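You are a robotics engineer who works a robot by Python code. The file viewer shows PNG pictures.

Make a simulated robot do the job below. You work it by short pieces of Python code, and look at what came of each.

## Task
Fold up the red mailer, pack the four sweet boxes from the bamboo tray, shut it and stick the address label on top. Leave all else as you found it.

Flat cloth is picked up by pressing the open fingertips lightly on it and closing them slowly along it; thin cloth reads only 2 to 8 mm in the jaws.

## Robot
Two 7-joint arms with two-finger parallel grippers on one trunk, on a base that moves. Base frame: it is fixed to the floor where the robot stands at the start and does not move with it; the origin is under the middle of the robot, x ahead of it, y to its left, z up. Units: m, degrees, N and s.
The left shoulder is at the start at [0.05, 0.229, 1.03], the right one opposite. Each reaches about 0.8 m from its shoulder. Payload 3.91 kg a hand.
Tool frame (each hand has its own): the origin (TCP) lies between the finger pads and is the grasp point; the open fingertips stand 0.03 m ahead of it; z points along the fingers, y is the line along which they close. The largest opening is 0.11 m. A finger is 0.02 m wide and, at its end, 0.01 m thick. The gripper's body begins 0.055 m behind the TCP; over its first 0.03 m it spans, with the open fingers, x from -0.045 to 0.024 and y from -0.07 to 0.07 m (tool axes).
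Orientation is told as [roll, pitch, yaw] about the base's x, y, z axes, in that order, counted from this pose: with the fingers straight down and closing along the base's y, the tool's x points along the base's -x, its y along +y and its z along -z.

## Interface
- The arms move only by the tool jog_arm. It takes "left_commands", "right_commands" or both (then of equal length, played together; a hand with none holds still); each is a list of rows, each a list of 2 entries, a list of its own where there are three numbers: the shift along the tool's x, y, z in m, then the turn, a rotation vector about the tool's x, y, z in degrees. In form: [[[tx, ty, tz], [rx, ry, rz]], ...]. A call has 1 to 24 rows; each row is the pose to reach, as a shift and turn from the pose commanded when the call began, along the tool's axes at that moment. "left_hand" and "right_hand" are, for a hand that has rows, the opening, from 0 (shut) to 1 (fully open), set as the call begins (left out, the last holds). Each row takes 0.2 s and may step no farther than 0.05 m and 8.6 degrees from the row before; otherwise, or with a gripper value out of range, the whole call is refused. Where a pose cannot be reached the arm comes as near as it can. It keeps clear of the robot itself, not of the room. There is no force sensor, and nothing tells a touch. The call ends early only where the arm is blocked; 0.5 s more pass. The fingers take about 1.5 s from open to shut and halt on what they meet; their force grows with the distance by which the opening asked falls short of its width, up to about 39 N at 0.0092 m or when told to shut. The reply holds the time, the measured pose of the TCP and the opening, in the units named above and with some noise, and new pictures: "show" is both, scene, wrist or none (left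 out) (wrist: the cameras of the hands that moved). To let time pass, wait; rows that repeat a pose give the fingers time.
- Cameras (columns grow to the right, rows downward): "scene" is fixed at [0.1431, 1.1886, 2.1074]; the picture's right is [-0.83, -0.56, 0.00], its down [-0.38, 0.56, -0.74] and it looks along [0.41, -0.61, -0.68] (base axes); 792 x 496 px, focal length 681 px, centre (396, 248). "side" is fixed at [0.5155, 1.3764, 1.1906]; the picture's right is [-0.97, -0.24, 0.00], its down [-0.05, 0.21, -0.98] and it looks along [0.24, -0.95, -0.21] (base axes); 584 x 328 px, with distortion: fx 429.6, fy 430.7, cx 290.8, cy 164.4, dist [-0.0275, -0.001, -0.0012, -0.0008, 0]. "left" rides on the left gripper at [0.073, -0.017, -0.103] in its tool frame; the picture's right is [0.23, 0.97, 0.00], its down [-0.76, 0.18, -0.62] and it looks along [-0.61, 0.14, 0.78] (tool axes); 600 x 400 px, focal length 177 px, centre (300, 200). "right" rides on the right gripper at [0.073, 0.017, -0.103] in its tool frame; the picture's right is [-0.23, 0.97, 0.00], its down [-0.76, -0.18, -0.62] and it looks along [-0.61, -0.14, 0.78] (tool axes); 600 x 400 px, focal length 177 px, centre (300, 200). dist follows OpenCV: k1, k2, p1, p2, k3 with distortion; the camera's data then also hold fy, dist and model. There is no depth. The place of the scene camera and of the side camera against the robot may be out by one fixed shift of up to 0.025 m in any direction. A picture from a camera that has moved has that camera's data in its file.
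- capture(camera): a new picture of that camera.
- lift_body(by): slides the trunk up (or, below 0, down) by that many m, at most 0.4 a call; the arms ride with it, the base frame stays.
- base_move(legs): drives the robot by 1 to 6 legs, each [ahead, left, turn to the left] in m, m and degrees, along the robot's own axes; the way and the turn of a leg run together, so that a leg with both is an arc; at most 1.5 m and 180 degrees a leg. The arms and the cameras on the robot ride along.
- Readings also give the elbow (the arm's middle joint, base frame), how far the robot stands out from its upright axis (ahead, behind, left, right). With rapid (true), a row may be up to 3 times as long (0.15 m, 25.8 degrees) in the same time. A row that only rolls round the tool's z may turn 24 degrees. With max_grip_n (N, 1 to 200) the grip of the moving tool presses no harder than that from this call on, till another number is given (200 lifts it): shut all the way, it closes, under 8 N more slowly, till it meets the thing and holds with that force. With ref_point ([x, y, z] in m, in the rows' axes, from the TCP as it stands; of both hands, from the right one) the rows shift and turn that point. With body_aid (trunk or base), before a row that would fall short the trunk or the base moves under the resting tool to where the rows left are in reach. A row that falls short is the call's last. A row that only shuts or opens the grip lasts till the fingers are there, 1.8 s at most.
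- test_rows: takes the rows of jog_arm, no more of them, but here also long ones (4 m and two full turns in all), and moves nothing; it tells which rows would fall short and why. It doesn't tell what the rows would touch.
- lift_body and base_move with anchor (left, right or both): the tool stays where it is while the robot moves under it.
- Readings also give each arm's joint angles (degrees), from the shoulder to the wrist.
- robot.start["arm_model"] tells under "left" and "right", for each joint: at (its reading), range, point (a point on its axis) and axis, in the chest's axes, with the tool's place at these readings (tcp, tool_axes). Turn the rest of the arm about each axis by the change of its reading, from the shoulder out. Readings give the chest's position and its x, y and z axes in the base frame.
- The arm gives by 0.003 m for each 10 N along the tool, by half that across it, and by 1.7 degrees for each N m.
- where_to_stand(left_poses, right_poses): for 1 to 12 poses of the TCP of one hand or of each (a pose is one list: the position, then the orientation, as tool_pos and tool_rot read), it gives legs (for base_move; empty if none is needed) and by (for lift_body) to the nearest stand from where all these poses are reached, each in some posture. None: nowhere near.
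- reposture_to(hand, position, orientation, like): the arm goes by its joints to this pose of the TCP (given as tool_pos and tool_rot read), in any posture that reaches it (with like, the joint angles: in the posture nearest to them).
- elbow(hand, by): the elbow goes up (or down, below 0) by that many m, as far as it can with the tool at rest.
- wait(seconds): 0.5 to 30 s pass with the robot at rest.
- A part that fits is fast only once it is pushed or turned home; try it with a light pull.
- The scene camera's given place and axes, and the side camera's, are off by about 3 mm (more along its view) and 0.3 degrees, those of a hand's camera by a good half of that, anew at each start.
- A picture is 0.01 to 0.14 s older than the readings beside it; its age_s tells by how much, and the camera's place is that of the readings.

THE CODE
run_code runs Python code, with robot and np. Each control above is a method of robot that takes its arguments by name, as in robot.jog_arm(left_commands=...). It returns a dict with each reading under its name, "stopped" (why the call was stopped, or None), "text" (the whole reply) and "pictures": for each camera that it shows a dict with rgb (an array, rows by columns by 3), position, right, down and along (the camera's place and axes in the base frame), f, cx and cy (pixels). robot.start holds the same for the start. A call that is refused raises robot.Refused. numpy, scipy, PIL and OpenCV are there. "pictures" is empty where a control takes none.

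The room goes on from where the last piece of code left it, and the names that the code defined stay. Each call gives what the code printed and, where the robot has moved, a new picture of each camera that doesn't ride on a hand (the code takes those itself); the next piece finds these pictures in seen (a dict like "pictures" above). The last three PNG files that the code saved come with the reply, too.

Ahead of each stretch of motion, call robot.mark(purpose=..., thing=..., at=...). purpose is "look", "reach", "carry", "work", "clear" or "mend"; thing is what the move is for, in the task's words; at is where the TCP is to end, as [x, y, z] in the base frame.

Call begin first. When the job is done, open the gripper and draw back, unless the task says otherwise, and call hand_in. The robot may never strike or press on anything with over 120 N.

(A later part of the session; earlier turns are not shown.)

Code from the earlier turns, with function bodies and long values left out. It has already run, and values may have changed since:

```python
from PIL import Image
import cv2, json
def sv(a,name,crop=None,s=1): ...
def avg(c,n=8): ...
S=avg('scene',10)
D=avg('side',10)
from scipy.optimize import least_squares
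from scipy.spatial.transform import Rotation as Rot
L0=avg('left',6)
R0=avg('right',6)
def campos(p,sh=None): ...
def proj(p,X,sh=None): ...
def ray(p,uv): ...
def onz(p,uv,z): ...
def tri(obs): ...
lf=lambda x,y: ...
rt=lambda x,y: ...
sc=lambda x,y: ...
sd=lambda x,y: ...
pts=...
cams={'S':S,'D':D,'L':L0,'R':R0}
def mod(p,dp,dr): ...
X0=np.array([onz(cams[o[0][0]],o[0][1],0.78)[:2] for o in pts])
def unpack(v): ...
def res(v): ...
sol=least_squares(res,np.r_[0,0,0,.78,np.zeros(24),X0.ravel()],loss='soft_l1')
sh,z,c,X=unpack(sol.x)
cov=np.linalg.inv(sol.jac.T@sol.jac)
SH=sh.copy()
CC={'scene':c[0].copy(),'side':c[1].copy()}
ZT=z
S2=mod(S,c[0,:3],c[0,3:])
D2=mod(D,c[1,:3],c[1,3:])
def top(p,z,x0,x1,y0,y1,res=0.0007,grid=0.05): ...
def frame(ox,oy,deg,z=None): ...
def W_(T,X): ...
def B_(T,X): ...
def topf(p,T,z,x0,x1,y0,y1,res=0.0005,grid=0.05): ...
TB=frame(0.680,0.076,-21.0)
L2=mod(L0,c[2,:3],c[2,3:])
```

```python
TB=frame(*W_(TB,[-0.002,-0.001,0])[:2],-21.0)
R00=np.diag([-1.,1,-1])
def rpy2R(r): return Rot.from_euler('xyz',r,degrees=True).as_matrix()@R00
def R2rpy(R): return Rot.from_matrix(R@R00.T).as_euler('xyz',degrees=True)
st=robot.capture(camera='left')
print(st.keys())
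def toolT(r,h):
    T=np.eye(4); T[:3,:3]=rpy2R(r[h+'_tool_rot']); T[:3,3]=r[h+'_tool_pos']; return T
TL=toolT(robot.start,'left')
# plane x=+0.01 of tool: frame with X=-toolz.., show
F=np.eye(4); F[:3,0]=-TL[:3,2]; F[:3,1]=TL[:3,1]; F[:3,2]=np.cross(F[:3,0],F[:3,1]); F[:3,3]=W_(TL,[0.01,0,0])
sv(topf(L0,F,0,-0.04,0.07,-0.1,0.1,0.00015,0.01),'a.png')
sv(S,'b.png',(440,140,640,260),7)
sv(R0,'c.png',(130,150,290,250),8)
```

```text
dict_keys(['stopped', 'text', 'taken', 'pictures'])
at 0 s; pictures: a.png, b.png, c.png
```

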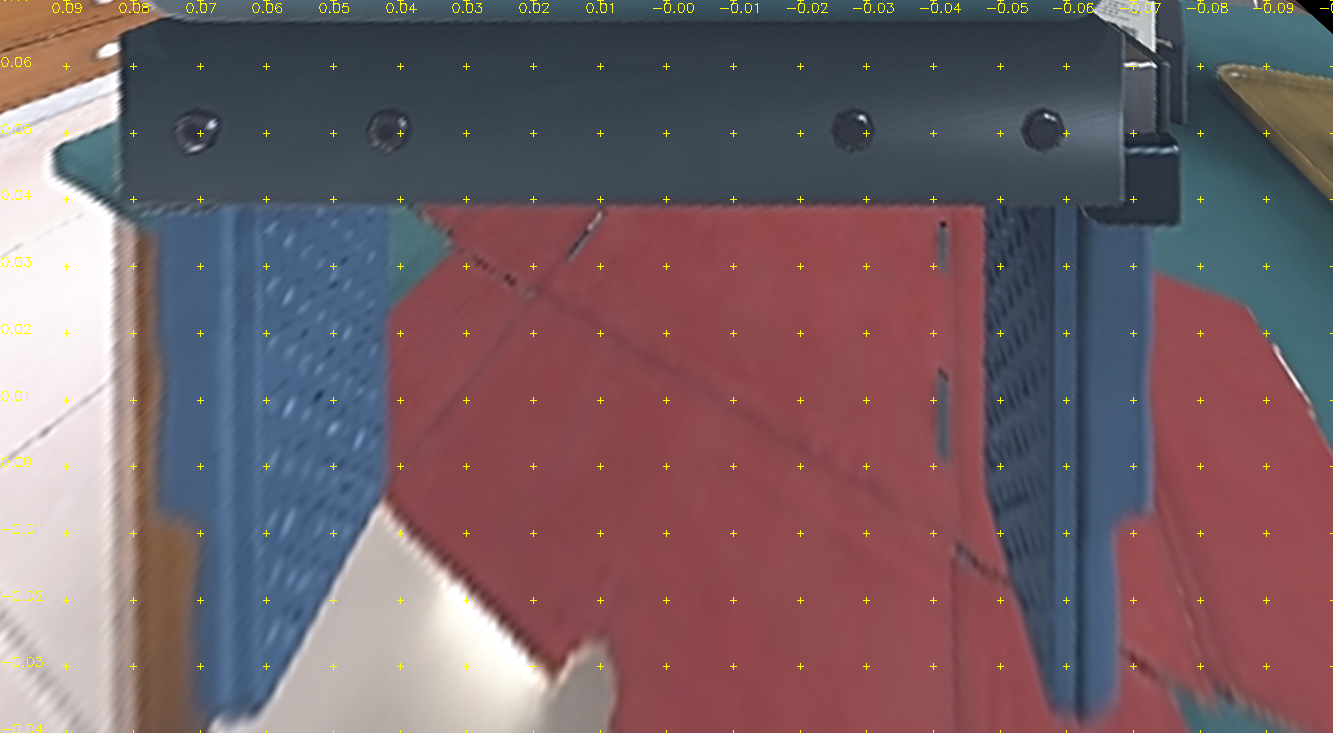

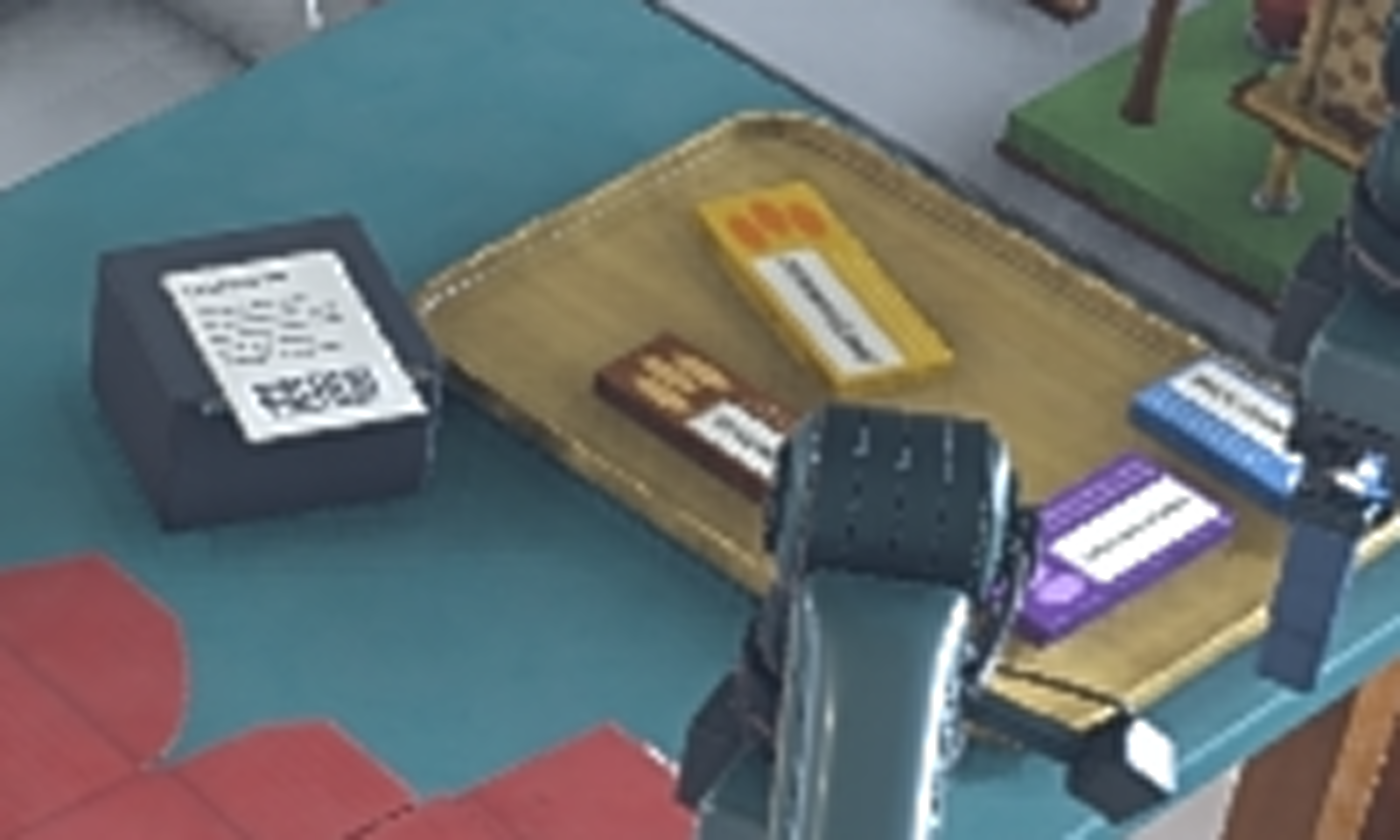

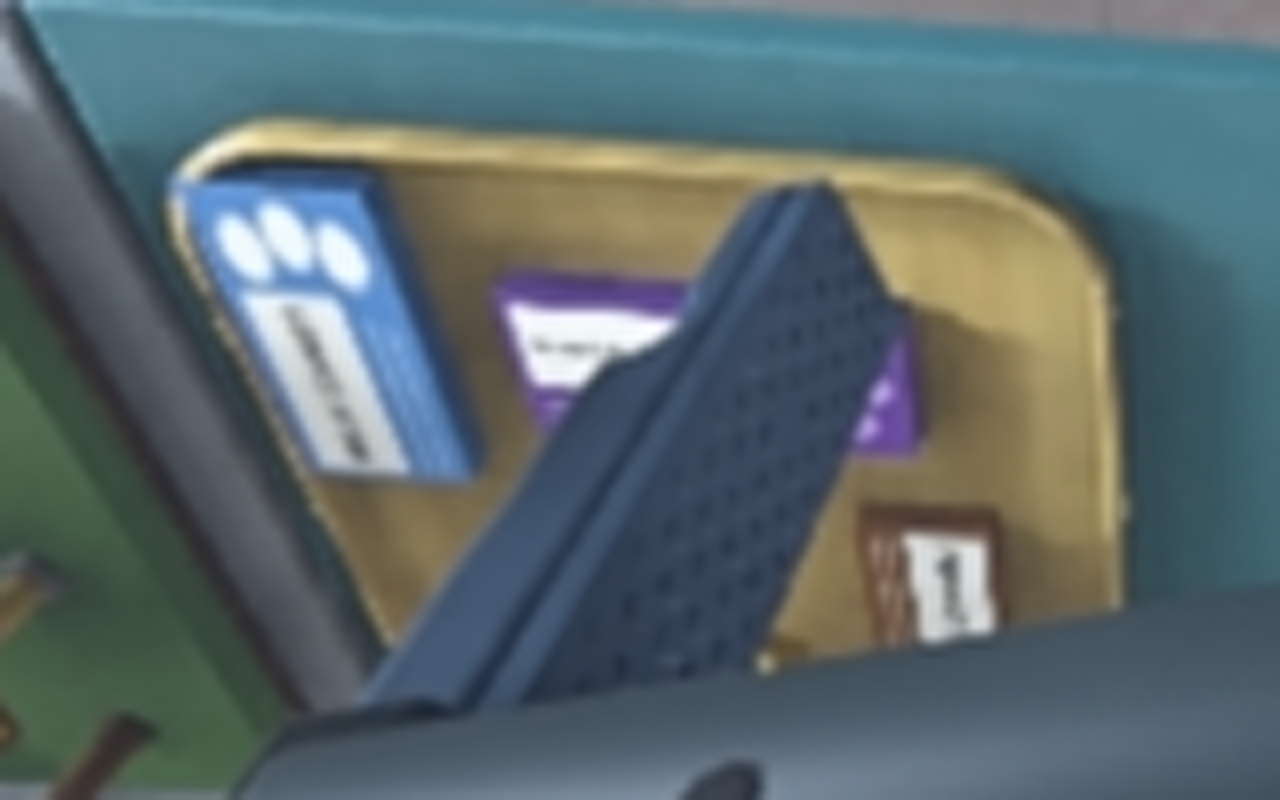

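```python
AM=robot.start['arm_model']
def fk(h,q,all=False):
    m=AM[h]; T=np.eye(4); pts=[]
    for i in range(7):
        a=np.array(m['axis'][i]); a/=np.linalg.norm(a); p=np.array(m['point'][i])
        pts.append(W_(T,p))
        R=cv2.Rodrigues(a*np.radians(q[i]-m['at'][i]))[0]; E=np.eye(4); E[:3,:3]=R; E[:3,3]=p-R@p; T=T@E
    H=np.eye(4); H[:3,:3]=Rot.from_matrix(np.array(m['tool_axes']).T).as_matrix(); H[:3,3]=m['tcp']
    return (T@H,np.array(pts)) if all else T@H
def ik(h,Tc,q0,wm=0.002):
    rg=np.array(AM[h]['range']); mid=rg.mean(1); half=(rg[:,1]-rg[:,0])/2
    def f(q):
        T=fk(h,q); e=cv2.Rodrigues(T[:3,:3].T@Tc[:3,:3])[0].ravel()
        return np.r_[T[:3,3]-Tc[:3,3],0.2*e,wm*((q-mid)/half)**3,0.00002*(q-q0)]
    s=least_squares(f,np.clip(q0,rg[:,0]+1,rg[:,1]-1),bounds=(rg[:,0],rg[:,1]),x_scale=30,max_nfev=60)
    return s.x,np.linalg.norm(s.fun[:6])
def pose(p,z,y=None,x=None):
    z=np.array(z,float); z/=np.linalg.norm(z)
    if y is not None:
        y=np.array(y,float); y-=z*(y@z); y/=np.linalg.norm(y); x=np.cross(y,z)
    else:
        x=np.array(x,float); x-=z*(x@z); x/=np.linalg.norm(x); y=np.cross(z,x)
    T=np.eye(4); T[:3,0]=x; T[:3,1]=y; T[:3,2]=z; T[:3,3]=p; return T
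def rotab(p,ax,deg):
    ax=np.array(ax,float); R=Rot.from_rotvec(ax/np.linalg.norm(ax)*np.radians(deg)).as_matrix(); T=np.eye(4); T[:3,:3]=R; T[:3,3]=np.array(p)-R@np.array(p); return T
def tr(x,y=None,z=None):
    T=np.eye(4); T[:3,3]=x if y is None else [x,y,z]; return T
inv=np.linalg.inv
for h in('left','right'):
    T,p=fk(h,AM[h]['at'],True); print(np.linalg.norm(p[3]-p[1]),np.linalg.norm(p[5]-p[3]))
    print(max(np.linalg.norm(np.subtract(*fk(h,[0,0,0,e,0,0,0],True)[1][[5,1]])) for e in range(2,40)))
def chk(h,Ts,standx,standy=0,hz=1.03,q0=None,head=0,pr=True):
    C=frame(standx,standy,head,hz-ZT); q=np.array(AM[h]['at']) if q0 is None else q0
    for T in Ts:
        q,e=ik(h,inv(C)@T,q); el=fk(h,q,True)[1][3]
        if pr: print(np.round(q).astype(int),'err %.4f'%e,'elbowB',np.round(W_(C,el),2))
    return q
for sx,hz in((-0.56,1.05),(-0.56,1.15),(-0.5,1.15)):
  for yaw in(0,30):
    print(sx,hz,yaw)
    G=pose([-0.158,-0.07,-0.001],[np.cos(np.radians(yaw)),np.sin(np.radians(yaw)),0],y=[0,0,1])
    chk('right',[rotab([-0.076,0,0],[0,1,0],a)@G for a in(0,45,90,130)],sx,0,hz)
```

```text
0.31065373005969205 0.30073400206827294
0.6113773272643944
0.31063195263848825 0.3006592922229413
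0.6112807017381611
-0.56 1.05 0
[  93   -7 -147  119 -164  115   65] err 0.0328 elbowB [-0.2  -0.18  0.27]
[ 105   22 -121  129 -139   80   30] err 0.0000 elbowB [-0.22 -0.33  0.33]
[ 97  23 -99  90 -83  84 -25] err 0.0000 elbowB [-0.22 -0.33  0.3 ]
[  90  -11 -147   12  -21  115  -70] err 0.0159 elbowB [-0.21 -0.16  0.25]
-0.56 1.05 30
[ -21    9  -19  121 -132   12 -136] err 0.0001 elbowB [-0.6  -0.27 -0.03]
[  14   19  -26  132 -153   80  -59] err 0.0001 elbowB [-0.42 -0.32 -0.01]
[  56   28  -46   96 -101   92  -36] err 0.0000 elbowB [-0.27 -0.36  0.12]
[ 77   7 -68  29 -70 110 -51] err 0.0001 elbowB [-0.21 -0.25  0.21]
-0.56 1.15 0
[ -15    8  -39   97 -104  -41 -166] err 0.0001 elbowB [-0.57 -0.26  0.07]
[ -19  -23    0  123 -164   55 -120] err 0.0889 elbowB [-0.58 -0.11  0.09]
[  54   16  -56   87 -128  106  -35] err 0.0000 elbowB [-0.26 -0.3   0.2 ]
[  75  -11  -72    8 -100  111  -70] err 0.0278 elbowB [-0.22 -0.15  0.29]
-0.56 1.15 30
[   1   34  -55  101 -103  -28 -144] err 0.0000 elbowB [-0.5  -0.39  0.1 ]
[   2   20  -27  122 -157   61  -66] err 0.0001 elbowB [-0.48 -0.33  0.07]
[  44   26  -44   92 -111   86  -45] err 0.0000 elbowB [-0.3  -0.35  0.17]
[ 71  -3 -55   8 -91 105 -68] err 0.0074 elbowB [-0.21 -0.2   0.28]
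-0.5 1.15 0
[ -23   11  -42  102 -109  -45 -163] err 0.0000 elbowB [-0.55 -0.27  0.08]
[ -34  -23   -5  131 -164   49 -122] err 0.0842 elbowB [-0.59 -0.11  0.12]
[  51   21  -59  102 -125  108  -25] err 0.0000 elbowB [-0.21 -0.32  0.19]
[ 72   2 -83  36 -83 112 -53] err 0.0001 elbowB [-0.15 -0.22  0.27]
-0.5 1.15 30
[  -6   38  -59  107 -104  -35 -147] err 0.0000 elbowB [-0.46 -0.4   0.11]
[  63   49 -109  132   -4  -51 -165] err 0.0001 elbowB [-0.26 -0.45  0.27]
[ 114   23 -147  115   77   -9 -172] err 0.0345 elbowB [-0.18 -0.34  0.47]
[  56   28  -63   91   90  -86 -172] err 0.1348 elbowB [-0.21 -0.36  0.22]
at 0 s; pictures: none, as the robot has not moved
```

```python
def Gf(yaw,y=-0.06,depth=0.026):
    d=np.array([np.cos(np.radians(yaw)),np.sin(np.radians(yaw)),0])
    tip=np.array([-0.156+depth,y,-0.001])
    return pose(tip-0.03*d,d,y=[0,0,1])
for sx,sy,hd,hz in((-0.46,0.03,-10,1.12),(-0.46,0.0,0,1.12)):
  for yaw in(40,55):
    print(sx,sy,hd,hz,yaw)
    G=Gf(yaw)
    q=chk('right',[rotab([-0.076,0,0],[0,1,0],a)@G for a in(90,60,30)],sx,sy,hz,head=hd,pr=False)
    chk('right',[rotab([-0.076,0,0],[0,1,0],a)@G for a in(0,30,60,90,130)],sx,sy,hz,head=hd,q0=q)
  GL=pose([0.135,0.165,0],[0,-1,0],x=[1,0,0])
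  Rr=rotab([0,-0.121,0],[1,0,0],16)
  print('left')
  chk('left',[Rr@rotab([0.076,0,0],[0,-1,0],a)@GL for a in(0,45,90,120)],sx,sy,hz,head=hd)
  chk('left',[pose([0,0.1,z],[0,0,-1],x=[-1,0,0]) for z in(0.04,0.15)],sx,sy,hz,head=hd)
  chk('right',[pose([0,-0.1,z],[0,0,-1],x=[-1,0,0]) for z in(0.04,0.15)],sx,sy,hz,head=hd)
print(B_(TB,onz(S2,(745,192),0.75)),B_(TB,onz(S2,(792,178),0.75)))
for uv in((290,462),(420,376),(600,258),(657,215)): print('edge',B_(TB,onz(S2,uv,ZT-0.002)))
sv(topf(L2,TB,-0.002,-0.2,-0.05,-0.35,0.0,0.0003,0.01),'a.png')
sv(S,'b.png',(592,150,792,496),3)
```

```text
-0.46 0.03 -10 1.12 40
[  -6   44  -53  113 -137  -18 -111] err 0.0000 elbowB [-0.5 -0.4  0.1]
[ -14   33  -29  131 -140   35  -91] err 0.0000 elbowB [-0.53 -0.35  0.08]
[  14   35  -36  129 -127   66  -59] err 0.0000 elbowB [-0.4  -0.38  0.09]
[ 41  33 -49 108 -99  79 -44] err 0.0000 elbowB [-0.3  -0.39  0.14]
[ 61  19 -68  62 -66  95 -45] err 0.0000 elbowB [-0.2  -0.33  0.2 ]
-0.46 0.03 -10 1.12 55
[  36   53  -97  108 -127  -33 -104] err 0.0000 elbowB [-0.38 -0.46  0.17]
[  40   59  -88  122 -105   -3  -94] err 0.0000 elbowB [-0.38 -0.48  0.2 ]
[ 50  56 -81 120 -88  24 -74] err 0.0000 elbowB [-0.35 -0.47  0.22]
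[ 57  46 -77 104 -67  50 -64] err 0.0000 elbowB [-0.3  -0.44  0.22]
[ 62  27 -80  67 -47  80 -53] err 0.0000 elbowB [-0.22 -0.37  0.21]
left
[  73   18 -124    2 -164  -99 -172] err 0.1117 elbowB [-0.08  0.27  0.24]
[  83   13 -135    2 -164 -100 -172] err 0.2457 elbowB [-0.06  0.25  0.29]
[  91    5 -147    2 -164 -100 -172] err 0.3890 elbowB [-0.06  0.21  0.33]
[  94    2 -147    2 -164 -103 -172] err 0.4893 elbowB [-0.07  0.19  0.34]
[  76   39  -91  102 -103   82 -105] err 0.0000 elbowB [-0.1   0.38  0.27]
[  94   40  -94  106  -88   87 -104] err 0.0000 elbowB [-0.09  0.39  0.35]
[  81   19  -97   86  -98   79 -122] err 0.0000 elbowB [-0.17 -0.34  0.29]
[  96   20  -97   89  -85   85 -122] err 0.0000 elbowB [-0.17 -0.34  0.36]
-0.46 0.0 0 1.12 40
[ -22   38  -39  116 -140  -18 -117] err 0.0000 elbowB [-0.49 -0.41  0.1 ]
[ -29   21  -17  135 -144   37  -98] err 0.0001 elbowB [-0.54 -0.34  0.07]
[  -1   30  -23  136 -136   72  -58] err 0.0000 elbowB [-0.4  -0.38  0.07]
[  28   37  -37  117 -105   81  -38] err 0.0000 elbowB [-0.27 -0.4   0.12]
[ 51  29 -57  76 -71  92 -37] err 0.0000 elbowB [-0.19 -0.37  0.17]
-0.46 0.0 0 1.12 55
[   6   55  -68  112 -134  -27 -107] err 0.0000 elbowB [-0.38 -0.47  0.15]
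[  -6   54  -42  127 -121   10  -92] err 0.0001 elbowB [-0.41 -0.47  0.15]
[  11   54  -41  128 -108   37  -65] err 0.0000 elbowB [-0.36 -0.47  0.15]
[ 29  48 -45 113 -86  58 -52] err 0.0000 elbowB [-0.29 -0.45  0.15]
[ 45  36 -56  81 -61  80 -42] err 0.0000 elbowB [-0.22 -0.4   0.16]
left
[  74   10 -128    2 -164  -95 -172] err 0.1014 elbowB [-0.12  0.26  0.24]
[  84    4 -138    2 -164  -96 -172] err 0.2377 elbowB [-0.1   0.24  0.29]
[  91   -2 -147    2 -164  -95 -172] err 0.3820 elbowB [-0.1   0.21  0.33]
[  94   -5 -147    2 -164  -98 -172] err 0.4835 elbowB [-0.1   0.19  0.34]
[  77   29  -93   95 -102   82 -114] err 0.0000 elbowB [-0.14  0.36  0.28]
[  94   30  -95   98  -87   86 -113] err 0.0000 elbowB [-0.13  0.37  0.36]
[  80   29  -96   95 -100   80 -113] err 0.0000 elbowB [-0.13 -0.36  0.29]
[  96   30  -97   98  -86   85 -113] err 0.0000 elbowB [-0.13 -0.37  0.36]
[-0.12222229 -1.04951643 -0.03195061] [-0.16469758 -1.24103233 -0.03195061]
edge [-0.15379573  0.60053427 -0.002     ]
edge [-0.13030582  0.24190532 -0.002     ]
edge [-0.09037547 -0.41107268 -0.002     ]
edge [-0.05721036 -0.69214793 -0.002     ]
at 0 s; pictures: a.png, b.png
```

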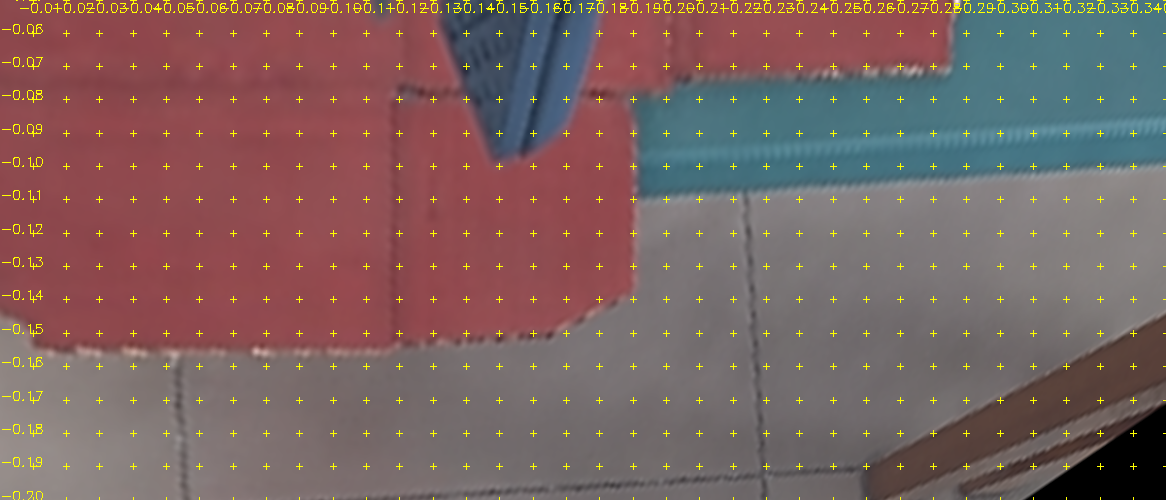

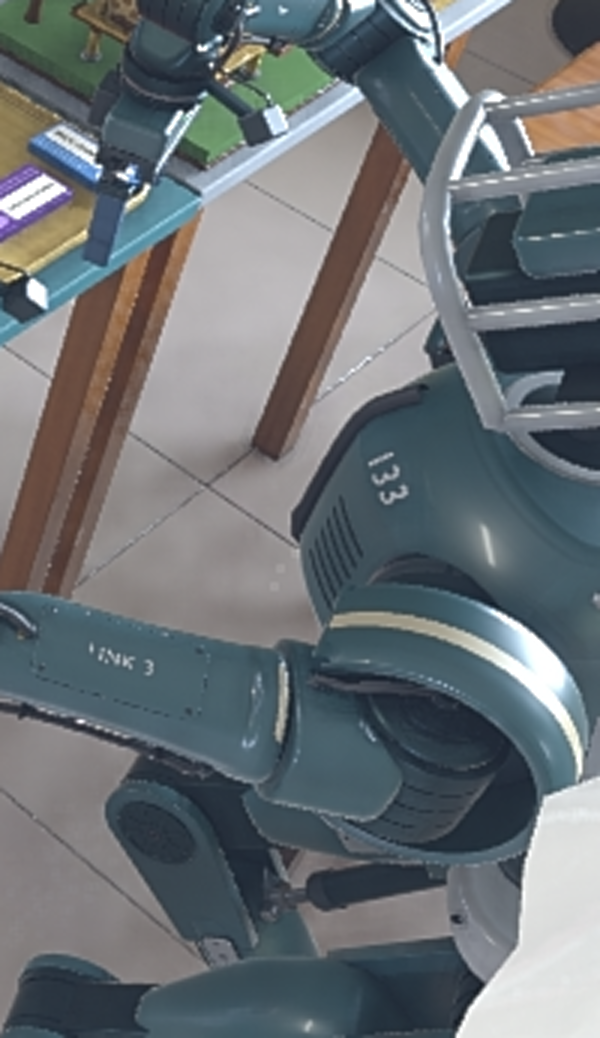

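```python
rng=np.random.default_rng(0)
def seeds(h,Tc,n=8):
    out=[]
    for i in range(n):
        q0=np.array([60,30,-60,80,-80,70,0])+rng.normal(size=7)*[20,15,20,20,40,20,90]
        q,e=ik(h,Tc,q0)
        if e<0.002: out.append(q)
    return out
for sx,sy,hd,hz in((-0.46,0.03,-10,1.10),(-0.44,0.05,-15,1.10)):
  for yaw in (0,20):
    GL=pose([0.135,0.165,0],[-np.sin(np.radians(yaw)),-np.cos(np.radians(yaw)),0],x=[1,0,0])
    Rr=rotab([0,-0.121,0],[1,0,0],16)
    C=frame(sx,sy,hd,hz-ZT)
    ss=seeds('left',inv(C)@Rr@GL); print(sx,sy,hd,yaw,len(ss))
    if ss: chk('left',[Rr@rotab([0.076,0,0],[0,-1,0],a)@GL for a in(0,45,90,120)],sx,sy,hz,head=hd,q0=ss[0])
```

```text
-0.46 0.03 -10 0 8
[ 42  37 -30  61 -61  78   5] err 0.0000 elbowB [-0.16  0.39  0.14]
[ 41  41 -30  72 -60  74 -32] err 0.0000 elbowB [-0.17  0.41  0.15]
[ 33  45 -26  87 -60  69 -71] err 0.0000 elbowB [-0.2   0.43  0.14]
[  26   48  -22   94  -60   67 -100] err 0.0000 elbowB [-0.22  0.45  0.13]
-0.46 0.03 -10 20 7
[ 66  26 -62  22 -43 103 -13] err 0.0001 elbowB [-0.09  0.32  0.21]
[ 65  43 -64  60 -49  83 -36] err 0.0000 elbowB [-0.12  0.4   0.23]
[ 59  57 -60  91 -61  62 -61] err 0.0000 elbowB [-0.17  0.47  0.23]
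[ 50  66 -56 106 -67  45 -84] err 0.0000 elbowB [-0.21  0.5   0.23]
-0.44 0.05 -15 0 6
[ 37  52 -41  75 -45  64   2] err 0.0000 elbowB [-0.14  0.45  0.17]
[ 35  54 -35  85 -49  62 -33] err 0.0000 elbowB [-0.15  0.46  0.17]
[ 25  56 -26  97 -53  59 -72] err 0.0000 elbowB [-0.18  0.48  0.16]
[  15   56  -18  104  -56   58 -100] err 0.0000 elbowB [-0.2   0.49  0.15]
-0.44 0.05 -15 20 7
[ 57  43 -62  50 -36  89  -7] err 0.0000 elbowB [-0.08  0.4   0.2 ]
[ 60  54 -62  75 -48  76 -32] err 0.0000 elbowB [-0.1   0.44  0.23]
[ 54  66 -58 102 -61  55 -57] err 0.0000 elbowB [-0.15  0.49  0.24]
[ 45  75 -56 116 -68  37 -80] err 0.0000 elbowB [-0.18  0.52  0.26]
at 0 s; pictures: none, as the robot has not moved
```

```python
ST=robot.start; CMD={}
def upd(r,sync=()):
    global ST
    ST=r
    for h in sync: CMD[h]=toolT(r,h)
def cur(h): return toolT(ST,h)
def goto_base(x,y,hd):
    rx,ry,rh=ST['robot x, y, heading']; th=np.radians(hd-rh)
    d=Rot.from_euler('z',-rh,degrees=True).apply([x-rx,y-ry,0])[:2]
    if abs(th)>1e-4:
        A=np.array([[np.sin(th),-(1-np.cos(th))],[1-np.cos(th),np.sin(th)]])/th; d=np.linalg.solve(A,d)
    return [[float(d[0]),float(d[1]),float(np.degrees(th))]]
t=W_(TB,[-0.46,0.03,0]); legs=goto_base(t[0],t[1],-31); print(t,legs)
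robot.mark(purpose='reach',thing='red mailer',at=list(W_(TB,[-0.12,-0.21,0.33])))
r=robot.base_move(legs=legs); print(r['text'])
r=robot.lift_body(by=0.07); print(r['text']); upd(r,('left','right'))
```

```text
[0.25907851 0.26863983 0.78195061] [[0.1842478188813467, 0.3333049624870785, -31.0]]
time_s: 3.6
left_tool_pos: [0.7085, 0.1038, 0.9932]
left_tool_rot: [0.0, 0.1, -31.6]
left_finger_gap: 0.1097
left_joint angles: [94.1, 21.8, -67.3, 88.5, -86.5, 114.3, -111.8]
left_elbow: [0.7364, 0.3766, 1.0613]
right_tool_pos: [0.499, -0.073, 1.0431]
right_tool_rot: [0.1, 0.0, -31.6]
right_finger_gap: 0.11
right_joint angles: [104.9, 43.6, -68.9, 109.0, -67.7, 115.2, -107.5]
right_elbow: [0.2839, -0.2346, 1.0987]
trunk travel left (down, up): [-0.25, 0.253]
robot x, y, heading: [0.2699, 0.2758, -31.7]
stands out: [0.508, 0.295, 0.397, 0.497]
chest position: [0.2729, 0.2782, 1.0297]
chest axes: [[0.8514, -0.5246, 0.0001], [0.5246, 0.8514, 0.0002], [-0.0002, -0.0001, 1.0]]
time_s: 5.1
left_tool_pos: [0.7116, 0.1042, 1.062]
left_tool_rot: [0.0, 0.1, -31.6]
left_finger_gap: 0.1097
left_joint angles: [94.2, 21.9, -67.4, 88.4, -86.4, 114.2, -111.8]
left_elbow: [0.7387, 0.3761, 1.1273]
right_tool_pos: [0.4999, -0.0718, 1.1117]
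right_tool_rot: [0.1, 0.0, -31.6]
right_finger_gap: 0.11
right_joint angles: [105.1, 43.7, -69.1, 108.9, -67.6, 115.1, -107.6]
right_elbow: [0.2832, -0.2303, 1.1692]
trunk travel left (down, up): [-0.32, 0.183]
robot x, y, heading: [0.2701, 0.2759, -31.7]
stands out: [0.509, 0.295, 0.397, 0.497]
chest position: [0.2729, 0.2779, 1.0993]
chest axes: [[0.8513, -0.5246, -0.0002], [0.5246, 0.8513, 0.0], [0.0001, -0.0001, 1.0]]
at 5 s; pictures: scene, side
```

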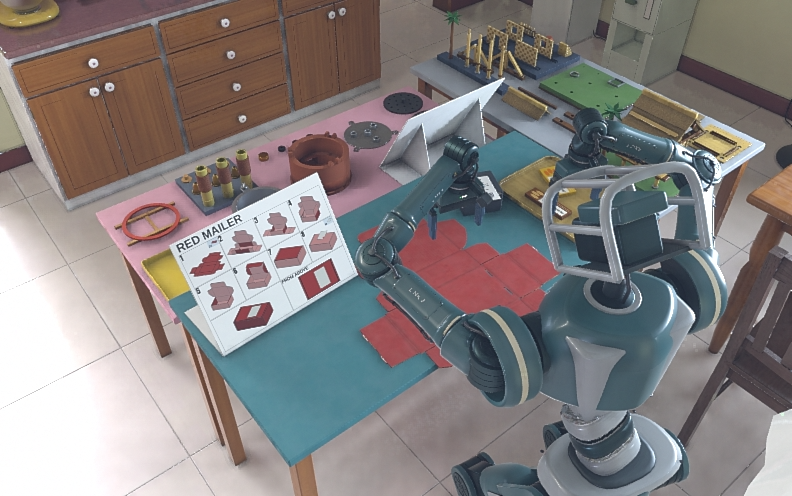

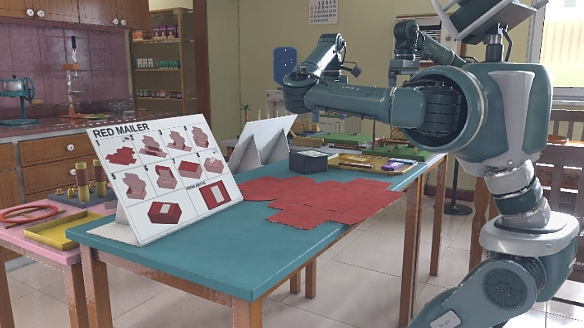

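```python
def cap(cn,n=3):
    p=avg(cn,n)
    if cn in CC: p=mod(p,CC[cn][:3],CC[cn][3:])
    return p
A0=dict(front=0,back=0,lid=0,tuck=0,efl=0,efr=0,ebl=0,ebr=0,ol=0,or_=0,sl=0,sr=0,il=0,ir=0,dl=0,dr=0)
def panels(A):
    a=dict(A0); a.update(A); o={}
    I=np.eye(4); P3=lambda l:np.array([[x,y,0.] for x,y in l])
    o['base']=(I,P3([(-.076,-.121),(-.076,.121),(.076,.121),(.076,-.121)]))
    zf=-0.001
    Tf=rotab([-.076,0,zf],[0,1,0],a['front']); o['front']=(Tf,P3([(-.076,-.118),(-.076,.118),(-.156,.118),(-.156,.011),(-.146,0),(-.156,-.011),(-.156,-.118)]))
    Tb=rotab([.076,0,zf],[0,-1,0],a['back']); o['back']=(Tb,P3([(.076,-.118),(.076,.118),(.156,.118),(.156,-.118)]))
    Tl=Tb@rotab([.156,0,zf],[0,-1,0],a['lid']); o['lid']=(Tl,P3([(.156,-.11),(.156,.11),(.3035,.11),(.3035,-.11)]))
    Tt=Tl@rotab([.3035,0,zf],[0,-1,0],a['tuck']); o['tuck']=(Tt,P3([(.3035,-.106),(.3035,.106),(.36,.105),(.372,.099),(.377,.088),(.377,-.088),(.372,-.099),(.36,-.105)]))
    for s,n in((1,'l'),(-1,'r')):
        ear=[(.079,.118),(.079,.19),(.137,.19),(.151,.165),(.153,.118)]
        o['ef'+n]=(Tf@rotab([0,s*.118,zf],[s,0,0],a['ef'+n]),P3([(-x,s*y) for x,y in ear]))
        o['eb'+n]=(Tb@rotab([0,s*.118,zf],[s,0,0],a['eb'+n]),P3([(x,s*y) for x,y in ear]))
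        o['d'+n]=(Tl@rotab([0,s*.11,zf],[s,0,0],a['d'+n]),P3([(x,s*y) for x,y in[(.157,.11),(.165,.13),(.188,.158),(.222,.18),(.272,.18),(.296,.11)]]))
        To=rotab([0,s*.121,zf],[s,0,0],a['ol' if s>0 else 'or_']); o['o'+n]=(To,P3([(-.076,s*.121),(-.076,s*.201),(.076,s*.201),(.076,s*.121)]))
        Ts=To@rotab([0,s*.201,zf],[s,0,0],a['s'+n]); o['s'+n]=(Ts,P3([(-.073,s*.201),(-.073,s*.208),(.073,s*.208),(.073,s*.201)]))
        Ti=Ts@rotab([0,s*.208,zf],[s,0,0],a['i'+n]); o['i'+n]=(Ti,P3([(-.072,s*.208),(-.071,s*.285),(.071,s*.285),(.072,s*.208)]))
    return o
def view(p,name=None,A=None,T=None,crop=None,s=2,col=(0,255,0),extra=(),only=None):
    a=p['rgb']; crop=crop or (0,0,a.shape[1],a.shape[0])
    im=cv2.resize(a[crop[1]:crop[3],crop[0]:crop[2]],None,fx=s,fy=s,interpolation=cv2.INTER_CUBIC)
    T=TB if T is None else T
    polys=[]
    if A is not None:
        polys=[W_(T@Tp,pl) for k,(Tp,pl) in panels(A).items() if only is None or k in only]
    polys+=list(extra)
    for Pw in polys:
        for i in range(len(Pw)):
            a_,b_=Pw[i],Pw[(i+1)%len(Pw)]; n=max(2,int(np.linalg.norm(b_-a_)/0.004))
            Q=a_+(b_-a_)*np.linspace(0,1,n)[:,None]; Q=Q[(Q-campos(p))@p['along']>0.01]
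            if len(Q)==0: continue
            for u,v in (proj(p,Q)-crop[:2])*s:
                if 0<=u<im.shape[1] and 0<=v<im.shape[0]: cv2.circle(im,(int(u),int(v)),1,col,-1)
    if name: Image.fromarray(im).save(name)
    return im
L1=cap('left'); R1=cap('right')
view(L1,'a.png',{},crop=(120,100,460,290),s=4); view(R1,'b.png',{},crop=(140,100,500,290),s=4)
```

```text
at 5 s; pictures: a.png, b.png
```

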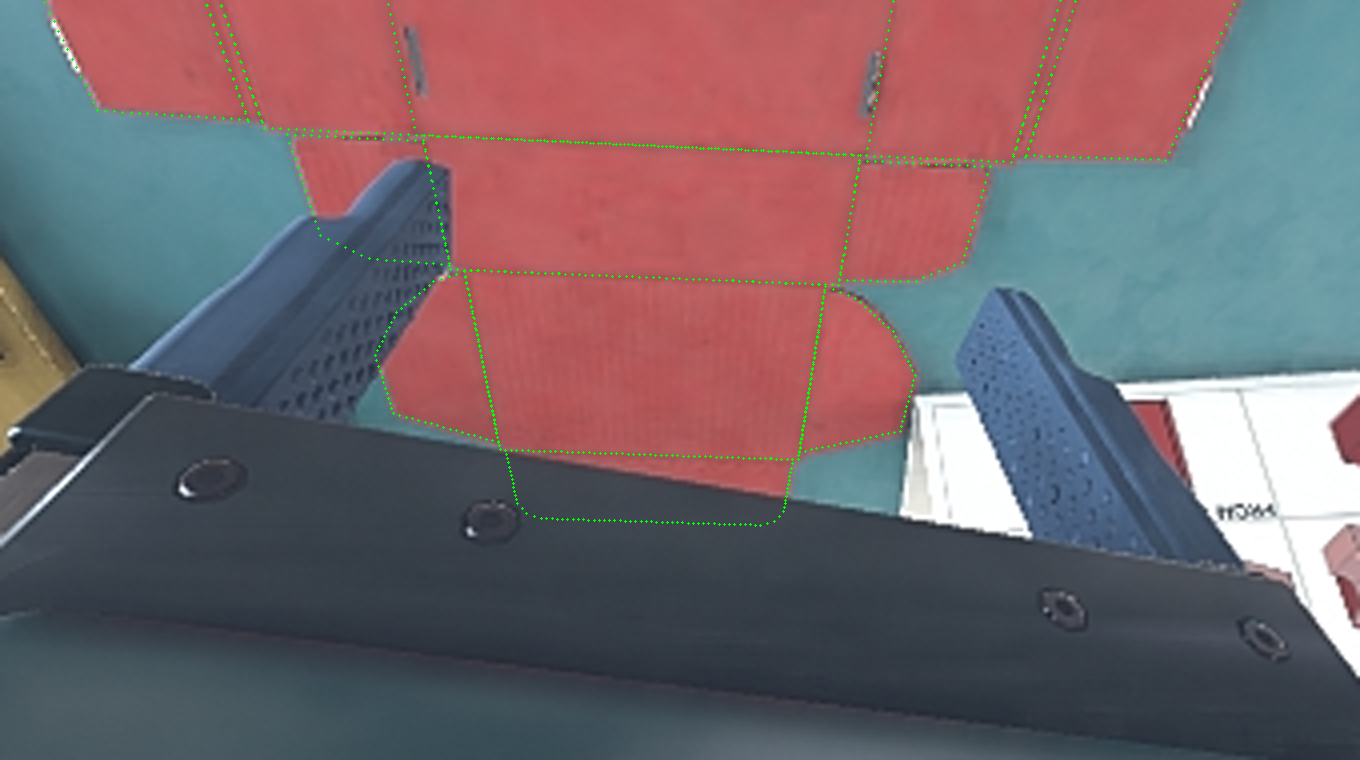

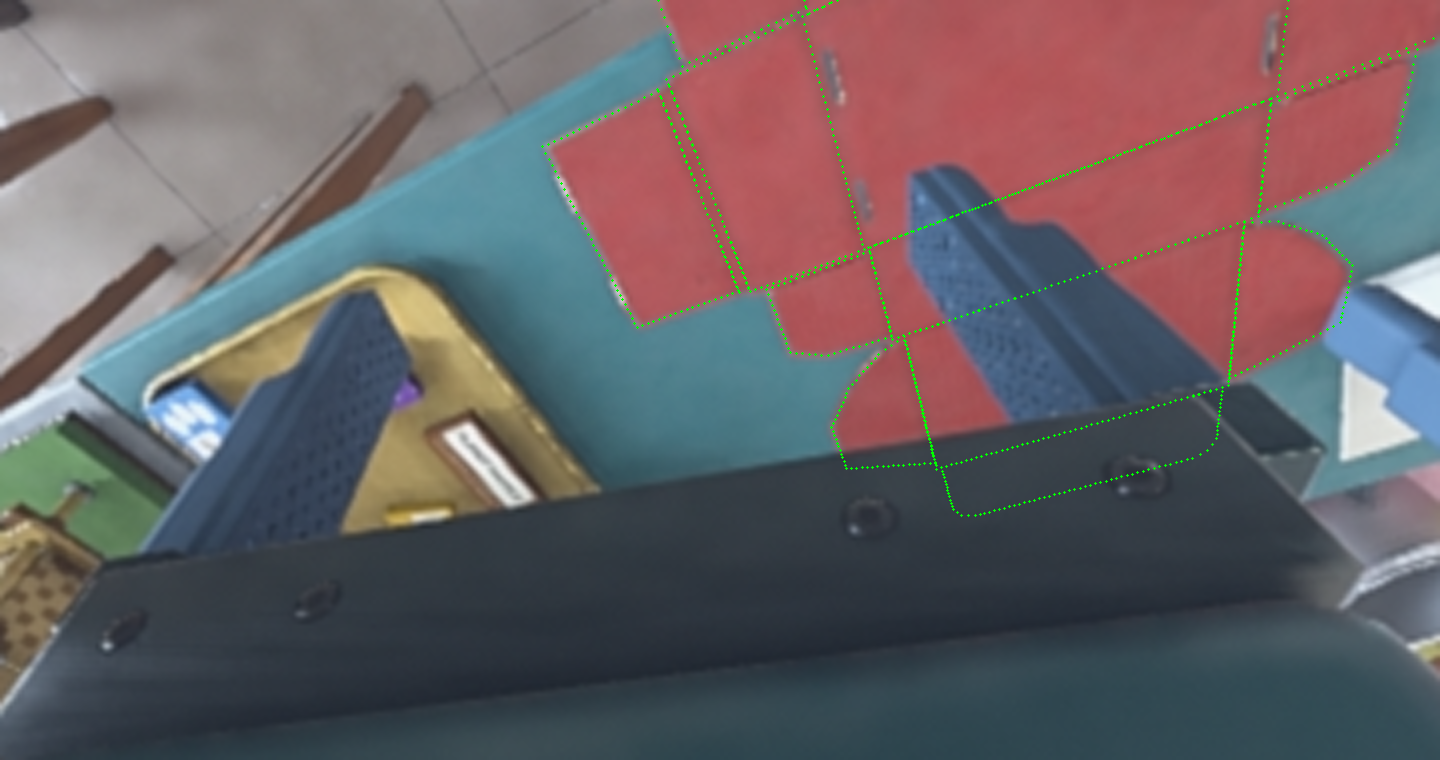

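```python
def lerpT(A,B,t):
    T=np.eye(4); T[:3,3]=A[:3,3]*(1-t)+B[:3,3]*t
    T[:3,:3]=A[:3,:3]@Rot.from_rotvec(t*Rot.from_matrix(A[:3,:3].T@B[:3,:3]).as_rotvec()).as_matrix(); return T
def bez(Ts,n=60):
    out=[]
    for t in np.linspace(0,1,n+1):
        c=list(Ts)
        while len(c)>1: c=[lerpT(c[i],c[i+1],t) for i in range(len(c)-1)]
        out.append(c[0])
    return out
def poly(Ts,n=20):
    out=[Ts[0]]
    for a,b in zip(Ts[:-1],Ts[1:]): out+=[lerpT(a,b,t) for t in np.linspace(0,1,n+1)[1:]]
    return out
def dist(A,B): return np.linalg.norm(A[:3,3]-B[:3,3]),np.degrees(Rot.from_matrix(A[:3,:3].T@B[:3,:3]).magnitude())
def resample(paths,sm=0.035,sd=7.5,ease=True):
    # paths: list of dense pose lists of equal length; returns rows for each
    n=len(paths[0]); c=[0]
    for i in range(n-1):
        c.append(c[-1]+max(1e-6,max(max(d/sm,a/sd) for d,a in(dist(p[i],p[i+1]) for p in paths))))
    c=np.array(c); tot=c[-1]
    if ease and tot>2.5:
        m=int(np.ceil(tot+1)); w=np.ones(m); w[0]=.5; w[-1]=.5
    else:
        m=max(1,int(np.ceil(tot-1e-6))); w=np.ones(m)
    s=np.cumsum(w)/w.sum()*tot; idx=np.interp(s,c,np.arange(n))
    return [[lerpT(p[min(int(i),n-2)],p[min(int(i),n-2)+1],i-min(int(i),n-2)) for i in idx] for p in paths]
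def rows(h,Ts,ref=None):
    R=inv(CMD[h] if ref is None else ref); o=[]
    for T in Ts:
        E=R@T; o.append([[float(v) for v in E[:3,3]],[float(v) for v in Rot.from_matrix(E[:3,:3]).as_rotvec(degrees=True)]])
    return o
def show(h):
    T=inv(TB)@cur(h); e=inv(CMD[h])@cur(h)
    print(h,'B',np.round(T[:3,3],4),'z',np.round(T[:3,2],2),'x',np.round(T[:3,0],2),'gap',ST[h+'_finger_gap'],'dev(B)mm',np.round(1000*TB[:3,:3].T@(cur(h)[:3,3]-CMD[h][:3,3]),1),np.round(Rot.from_matrix(e[:3,:3]).as_rotvec(degrees=True),1),'q',ST[h+'_joint angles'],'elb',np.round(B_(TB,ST[h+'_elbow']),2))
def run(left=None,right=None,lh=None,rh=None,**kw):
    n=len(left if left is not None else right); k=int(np.ceil(n/24)); cut=np.linspace(0,n,k+1).round().astype(int)
    for a,b in zip(cut[:-1],cut[1:]):
        arg=dict(kw)
        for h,Ts,g in(('left',left,lh),('right',right,rh)):
            if Ts is not None:
                arg[h+'_commands']=rows(h,Ts[a:b])
                if g is not None: arg[h+'_hand']=float(g)
        r=robot.jog_arm(**arg); upd(r)
        for h,Ts in(('left',left),('right',right)):
            if Ts is not None: CMD[h]=Ts[b-1]
        if r['stopped']:
            print('STOPPED',r['stopped']); print(r['text'])
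            for h,Ts in(('left',left),('right',right)):
                if Ts is not None: show(h); CMD[h]=cur(h)
            raise RuntimeError('stopped')
    for h,Ts in(('left',left),('right',right)):
        if Ts is not None: show(h)
    return r
def test(left=None,right=None):
    arg={}
    for h,Ts in(('left',left),('right',right)):
        if Ts is not None:
            if len(Ts)>24: Ts=[Ts[i] for i in np.linspace(0,len(Ts)-1,24).round().astype(int)]
            arg[h+'_commands']=rows(h,Ts)
    r=robot.test_rows(**arg); print(r['text']); return r
def mk(p,thing,T): robot.mark(purpose=p,thing=thing,at=[float(v) for v in T[:3,3]])
G=Gf(48,-0.05,0.023)
pre=G@tr(0,0,-0.055)
mid=tr(0,0,0.03)@G@tr(0,0,-0.12)
app=resample([bez([CMD['right'],TB@tr(0.03,0,0.13)@mid,TB@mid,TB@pre])])[0]
print(len(app))
for T in app: print(np.round(B_(TB,W_(T,[0,0,.03])),3),np.round(B_(TB,W_(T,[0,0,-.19])),3))
fold=[TB@rotab([-0.076,0,-0.001],[0,1,0],a)@G for a in range(0,136,15)]
test(right=app[::2]+fold)
```

```text
16
[-0.116 -0.198  0.293] [-0.122 -0.211  0.513]
[-0.121 -0.192  0.28 ] [-0.14  -0.228  0.496]
[-0.127 -0.186  0.266] [-0.159 -0.245  0.475]
[-0.132 -0.18   0.252] [-0.178 -0.26   0.452]
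[-0.138 -0.174  0.238] [-0.198 -0.274  0.424]
[-0.144 -0.168  0.223] [-0.217 -0.286  0.394]
[-0.15  -0.163  0.207] [-0.236 -0.296  0.36 ]
[-0.157 -0.157  0.19 ] [-0.255 -0.303  0.322]
[-0.163 -0.152  0.172] [-0.274 -0.308  0.281]
[-0.171 -0.147  0.151] [-0.292 -0.31   0.236]
[-0.178 -0.142  0.126] [-0.308 -0.309  0.186]
[-0.185 -0.136  0.097] [-0.323 -0.303  0.133]
[-0.189 -0.128  0.067] [-0.333 -0.294  0.083]
[-0.189 -0.118  0.036] [-0.335 -0.282  0.04 ]
[-0.179 -0.102  0.008] [-0.326 -0.265  0.009]
[-0.17  -0.091 -0.001] [-0.317 -0.254 -0.001]
right hand would fall short: row 5, 6, 7, 8, 9 (row 5: joint 4 at its end (1 is at the shoulder); short by 0.034 m and 11.0 degrees; another posture of the arm reaches the last pose; with body_aid the robot looks for a place from which the rows are in reach)
at 5 s; pictures: scene, side
```

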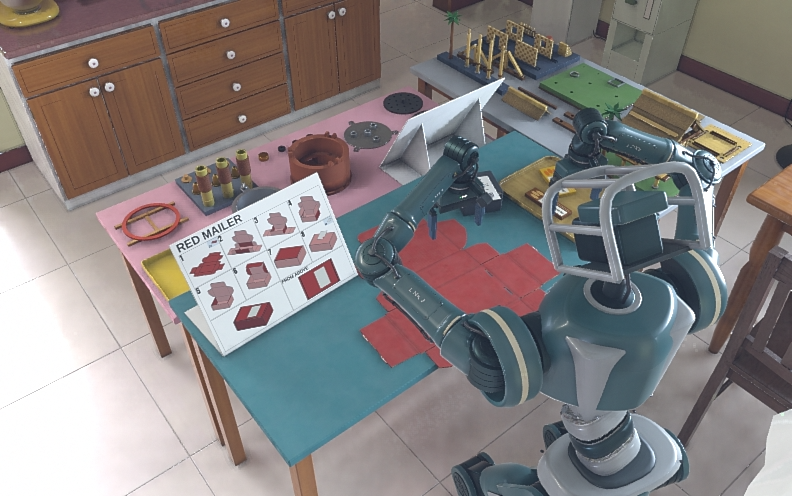

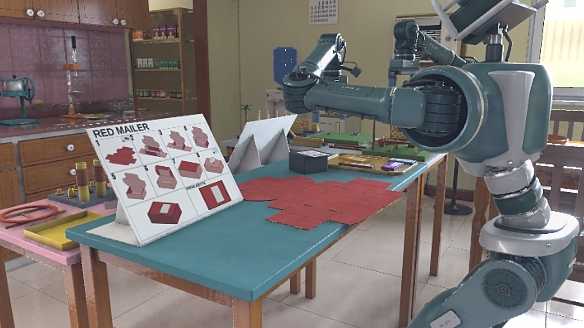

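```python
def setp(T,p):
    T=T.copy(); T[:3,3]=p; return T
cB=lambda h: inv(TB)@CMD[h]
c1=setp(lerpT(cB('right'),G,0.15),[-0.12,-0.19,0.10])
c2=setp(lerpT(cB('right'),G,0.85),[-0.225,-0.17,0.02])
app=resample([bez([CMD['right'],TB@c1,TB@c2,TB@pre])])[0]
print(len(app))
for T in app: print(np.round(B_(TB,W_(T,[0,0,.03])),3),np.round(B_(TB,W_(T,[0,0,-.19])),3),np.round(B_(TB,W_(T,[0,-.035,.03])),3))
r=test(right=app[::2]+fold)
```

```text
16
[-0.114 -0.2    0.283] [-0.116 -0.204  0.503] [-0.12  -0.234  0.282]
[-0.115 -0.197  0.25 ] [-0.122 -0.211  0.469] [-0.122 -0.231  0.248]
[-0.119 -0.193  0.217] [-0.132 -0.219  0.435] [-0.126 -0.227  0.213]
[-0.123 -0.188  0.185] [-0.146 -0.231  0.4  ] [-0.131 -0.221  0.177]
[-0.129 -0.182  0.153] [-0.163 -0.244  0.362] [-0.138 -0.214  0.143]
[-0.136 -0.176  0.124] [-0.183 -0.258  0.323] [-0.145 -0.206  0.11 ]
[-0.143 -0.169  0.101] [-0.203 -0.27   0.287] [-0.152 -0.197  0.082]
[-0.15  -0.162  0.081] [-0.223 -0.281  0.251] [-0.159 -0.188  0.059]
[-0.156 -0.156  0.064] [-0.242 -0.289  0.216] [-0.165 -0.179  0.039]
[-0.162 -0.149  0.049] [-0.26  -0.294  0.182] [-0.17  -0.169  0.022]
[-0.168 -0.142  0.037] [-0.278 -0.297  0.148] [-0.175 -0.159  0.007]
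[-0.173 -0.134  0.026] [-0.293 -0.296  0.114] [-0.178 -0.147 -0.006]
[-0.176 -0.126  0.017] [-0.306 -0.292  0.081] [-0.181 -0.135 -0.016]
[-0.178 -0.116  0.009] [-0.316 -0.283  0.048] [-0.181 -0.121 -0.025]
[-0.175 -0.102  0.002] [-0.32  -0.267  0.015] [-0.176 -0.104 -0.033]
[-0.17  -0.091 -0.001] [-0.317 -0.254 -0.001] [-0.17  -0.091 -0.036]
every row is in reach
at 5 s; pictures: scene, side
```

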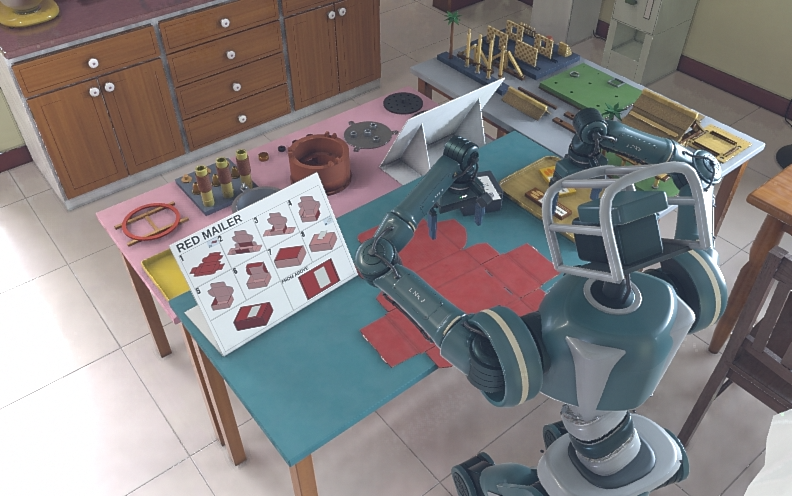

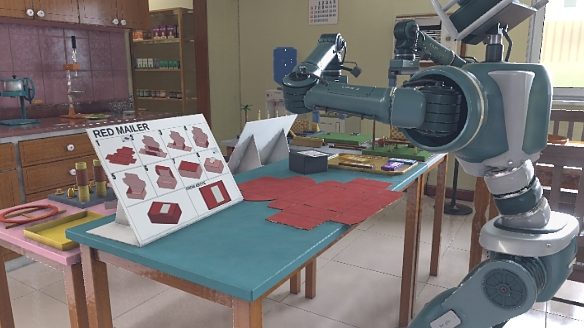

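```python
c2=setp(c2,[-0.245,-0.17,0.02])
app=resample([bez([CMD['right'],TB@c1,TB@c2,TB@pre])])[0]
mk('reach','front wall of the red mailer',TB@G)
run(right=app,rh=0.35)
R1=cap('right'); view(R1,'a.png',{},s=2); view(R1,'b.png',None,s=2)
```

```text
right B [-0.1936 -0.1142  0.0004] z [ 0.67  0.74 -0.  ] x [-0.74  0.67 -0.01] gap 0.0384 dev(B)mm [-3.7 -1.1  1.4] [ 0.   0.  -0.3] q [35.2, 63.7, -104.7, 118.3, -118.4, -40.8, -117.7] elb [-0.41 -0.47  0.19]
at 9 s; pictures: scene, side, a.png, b.png
```

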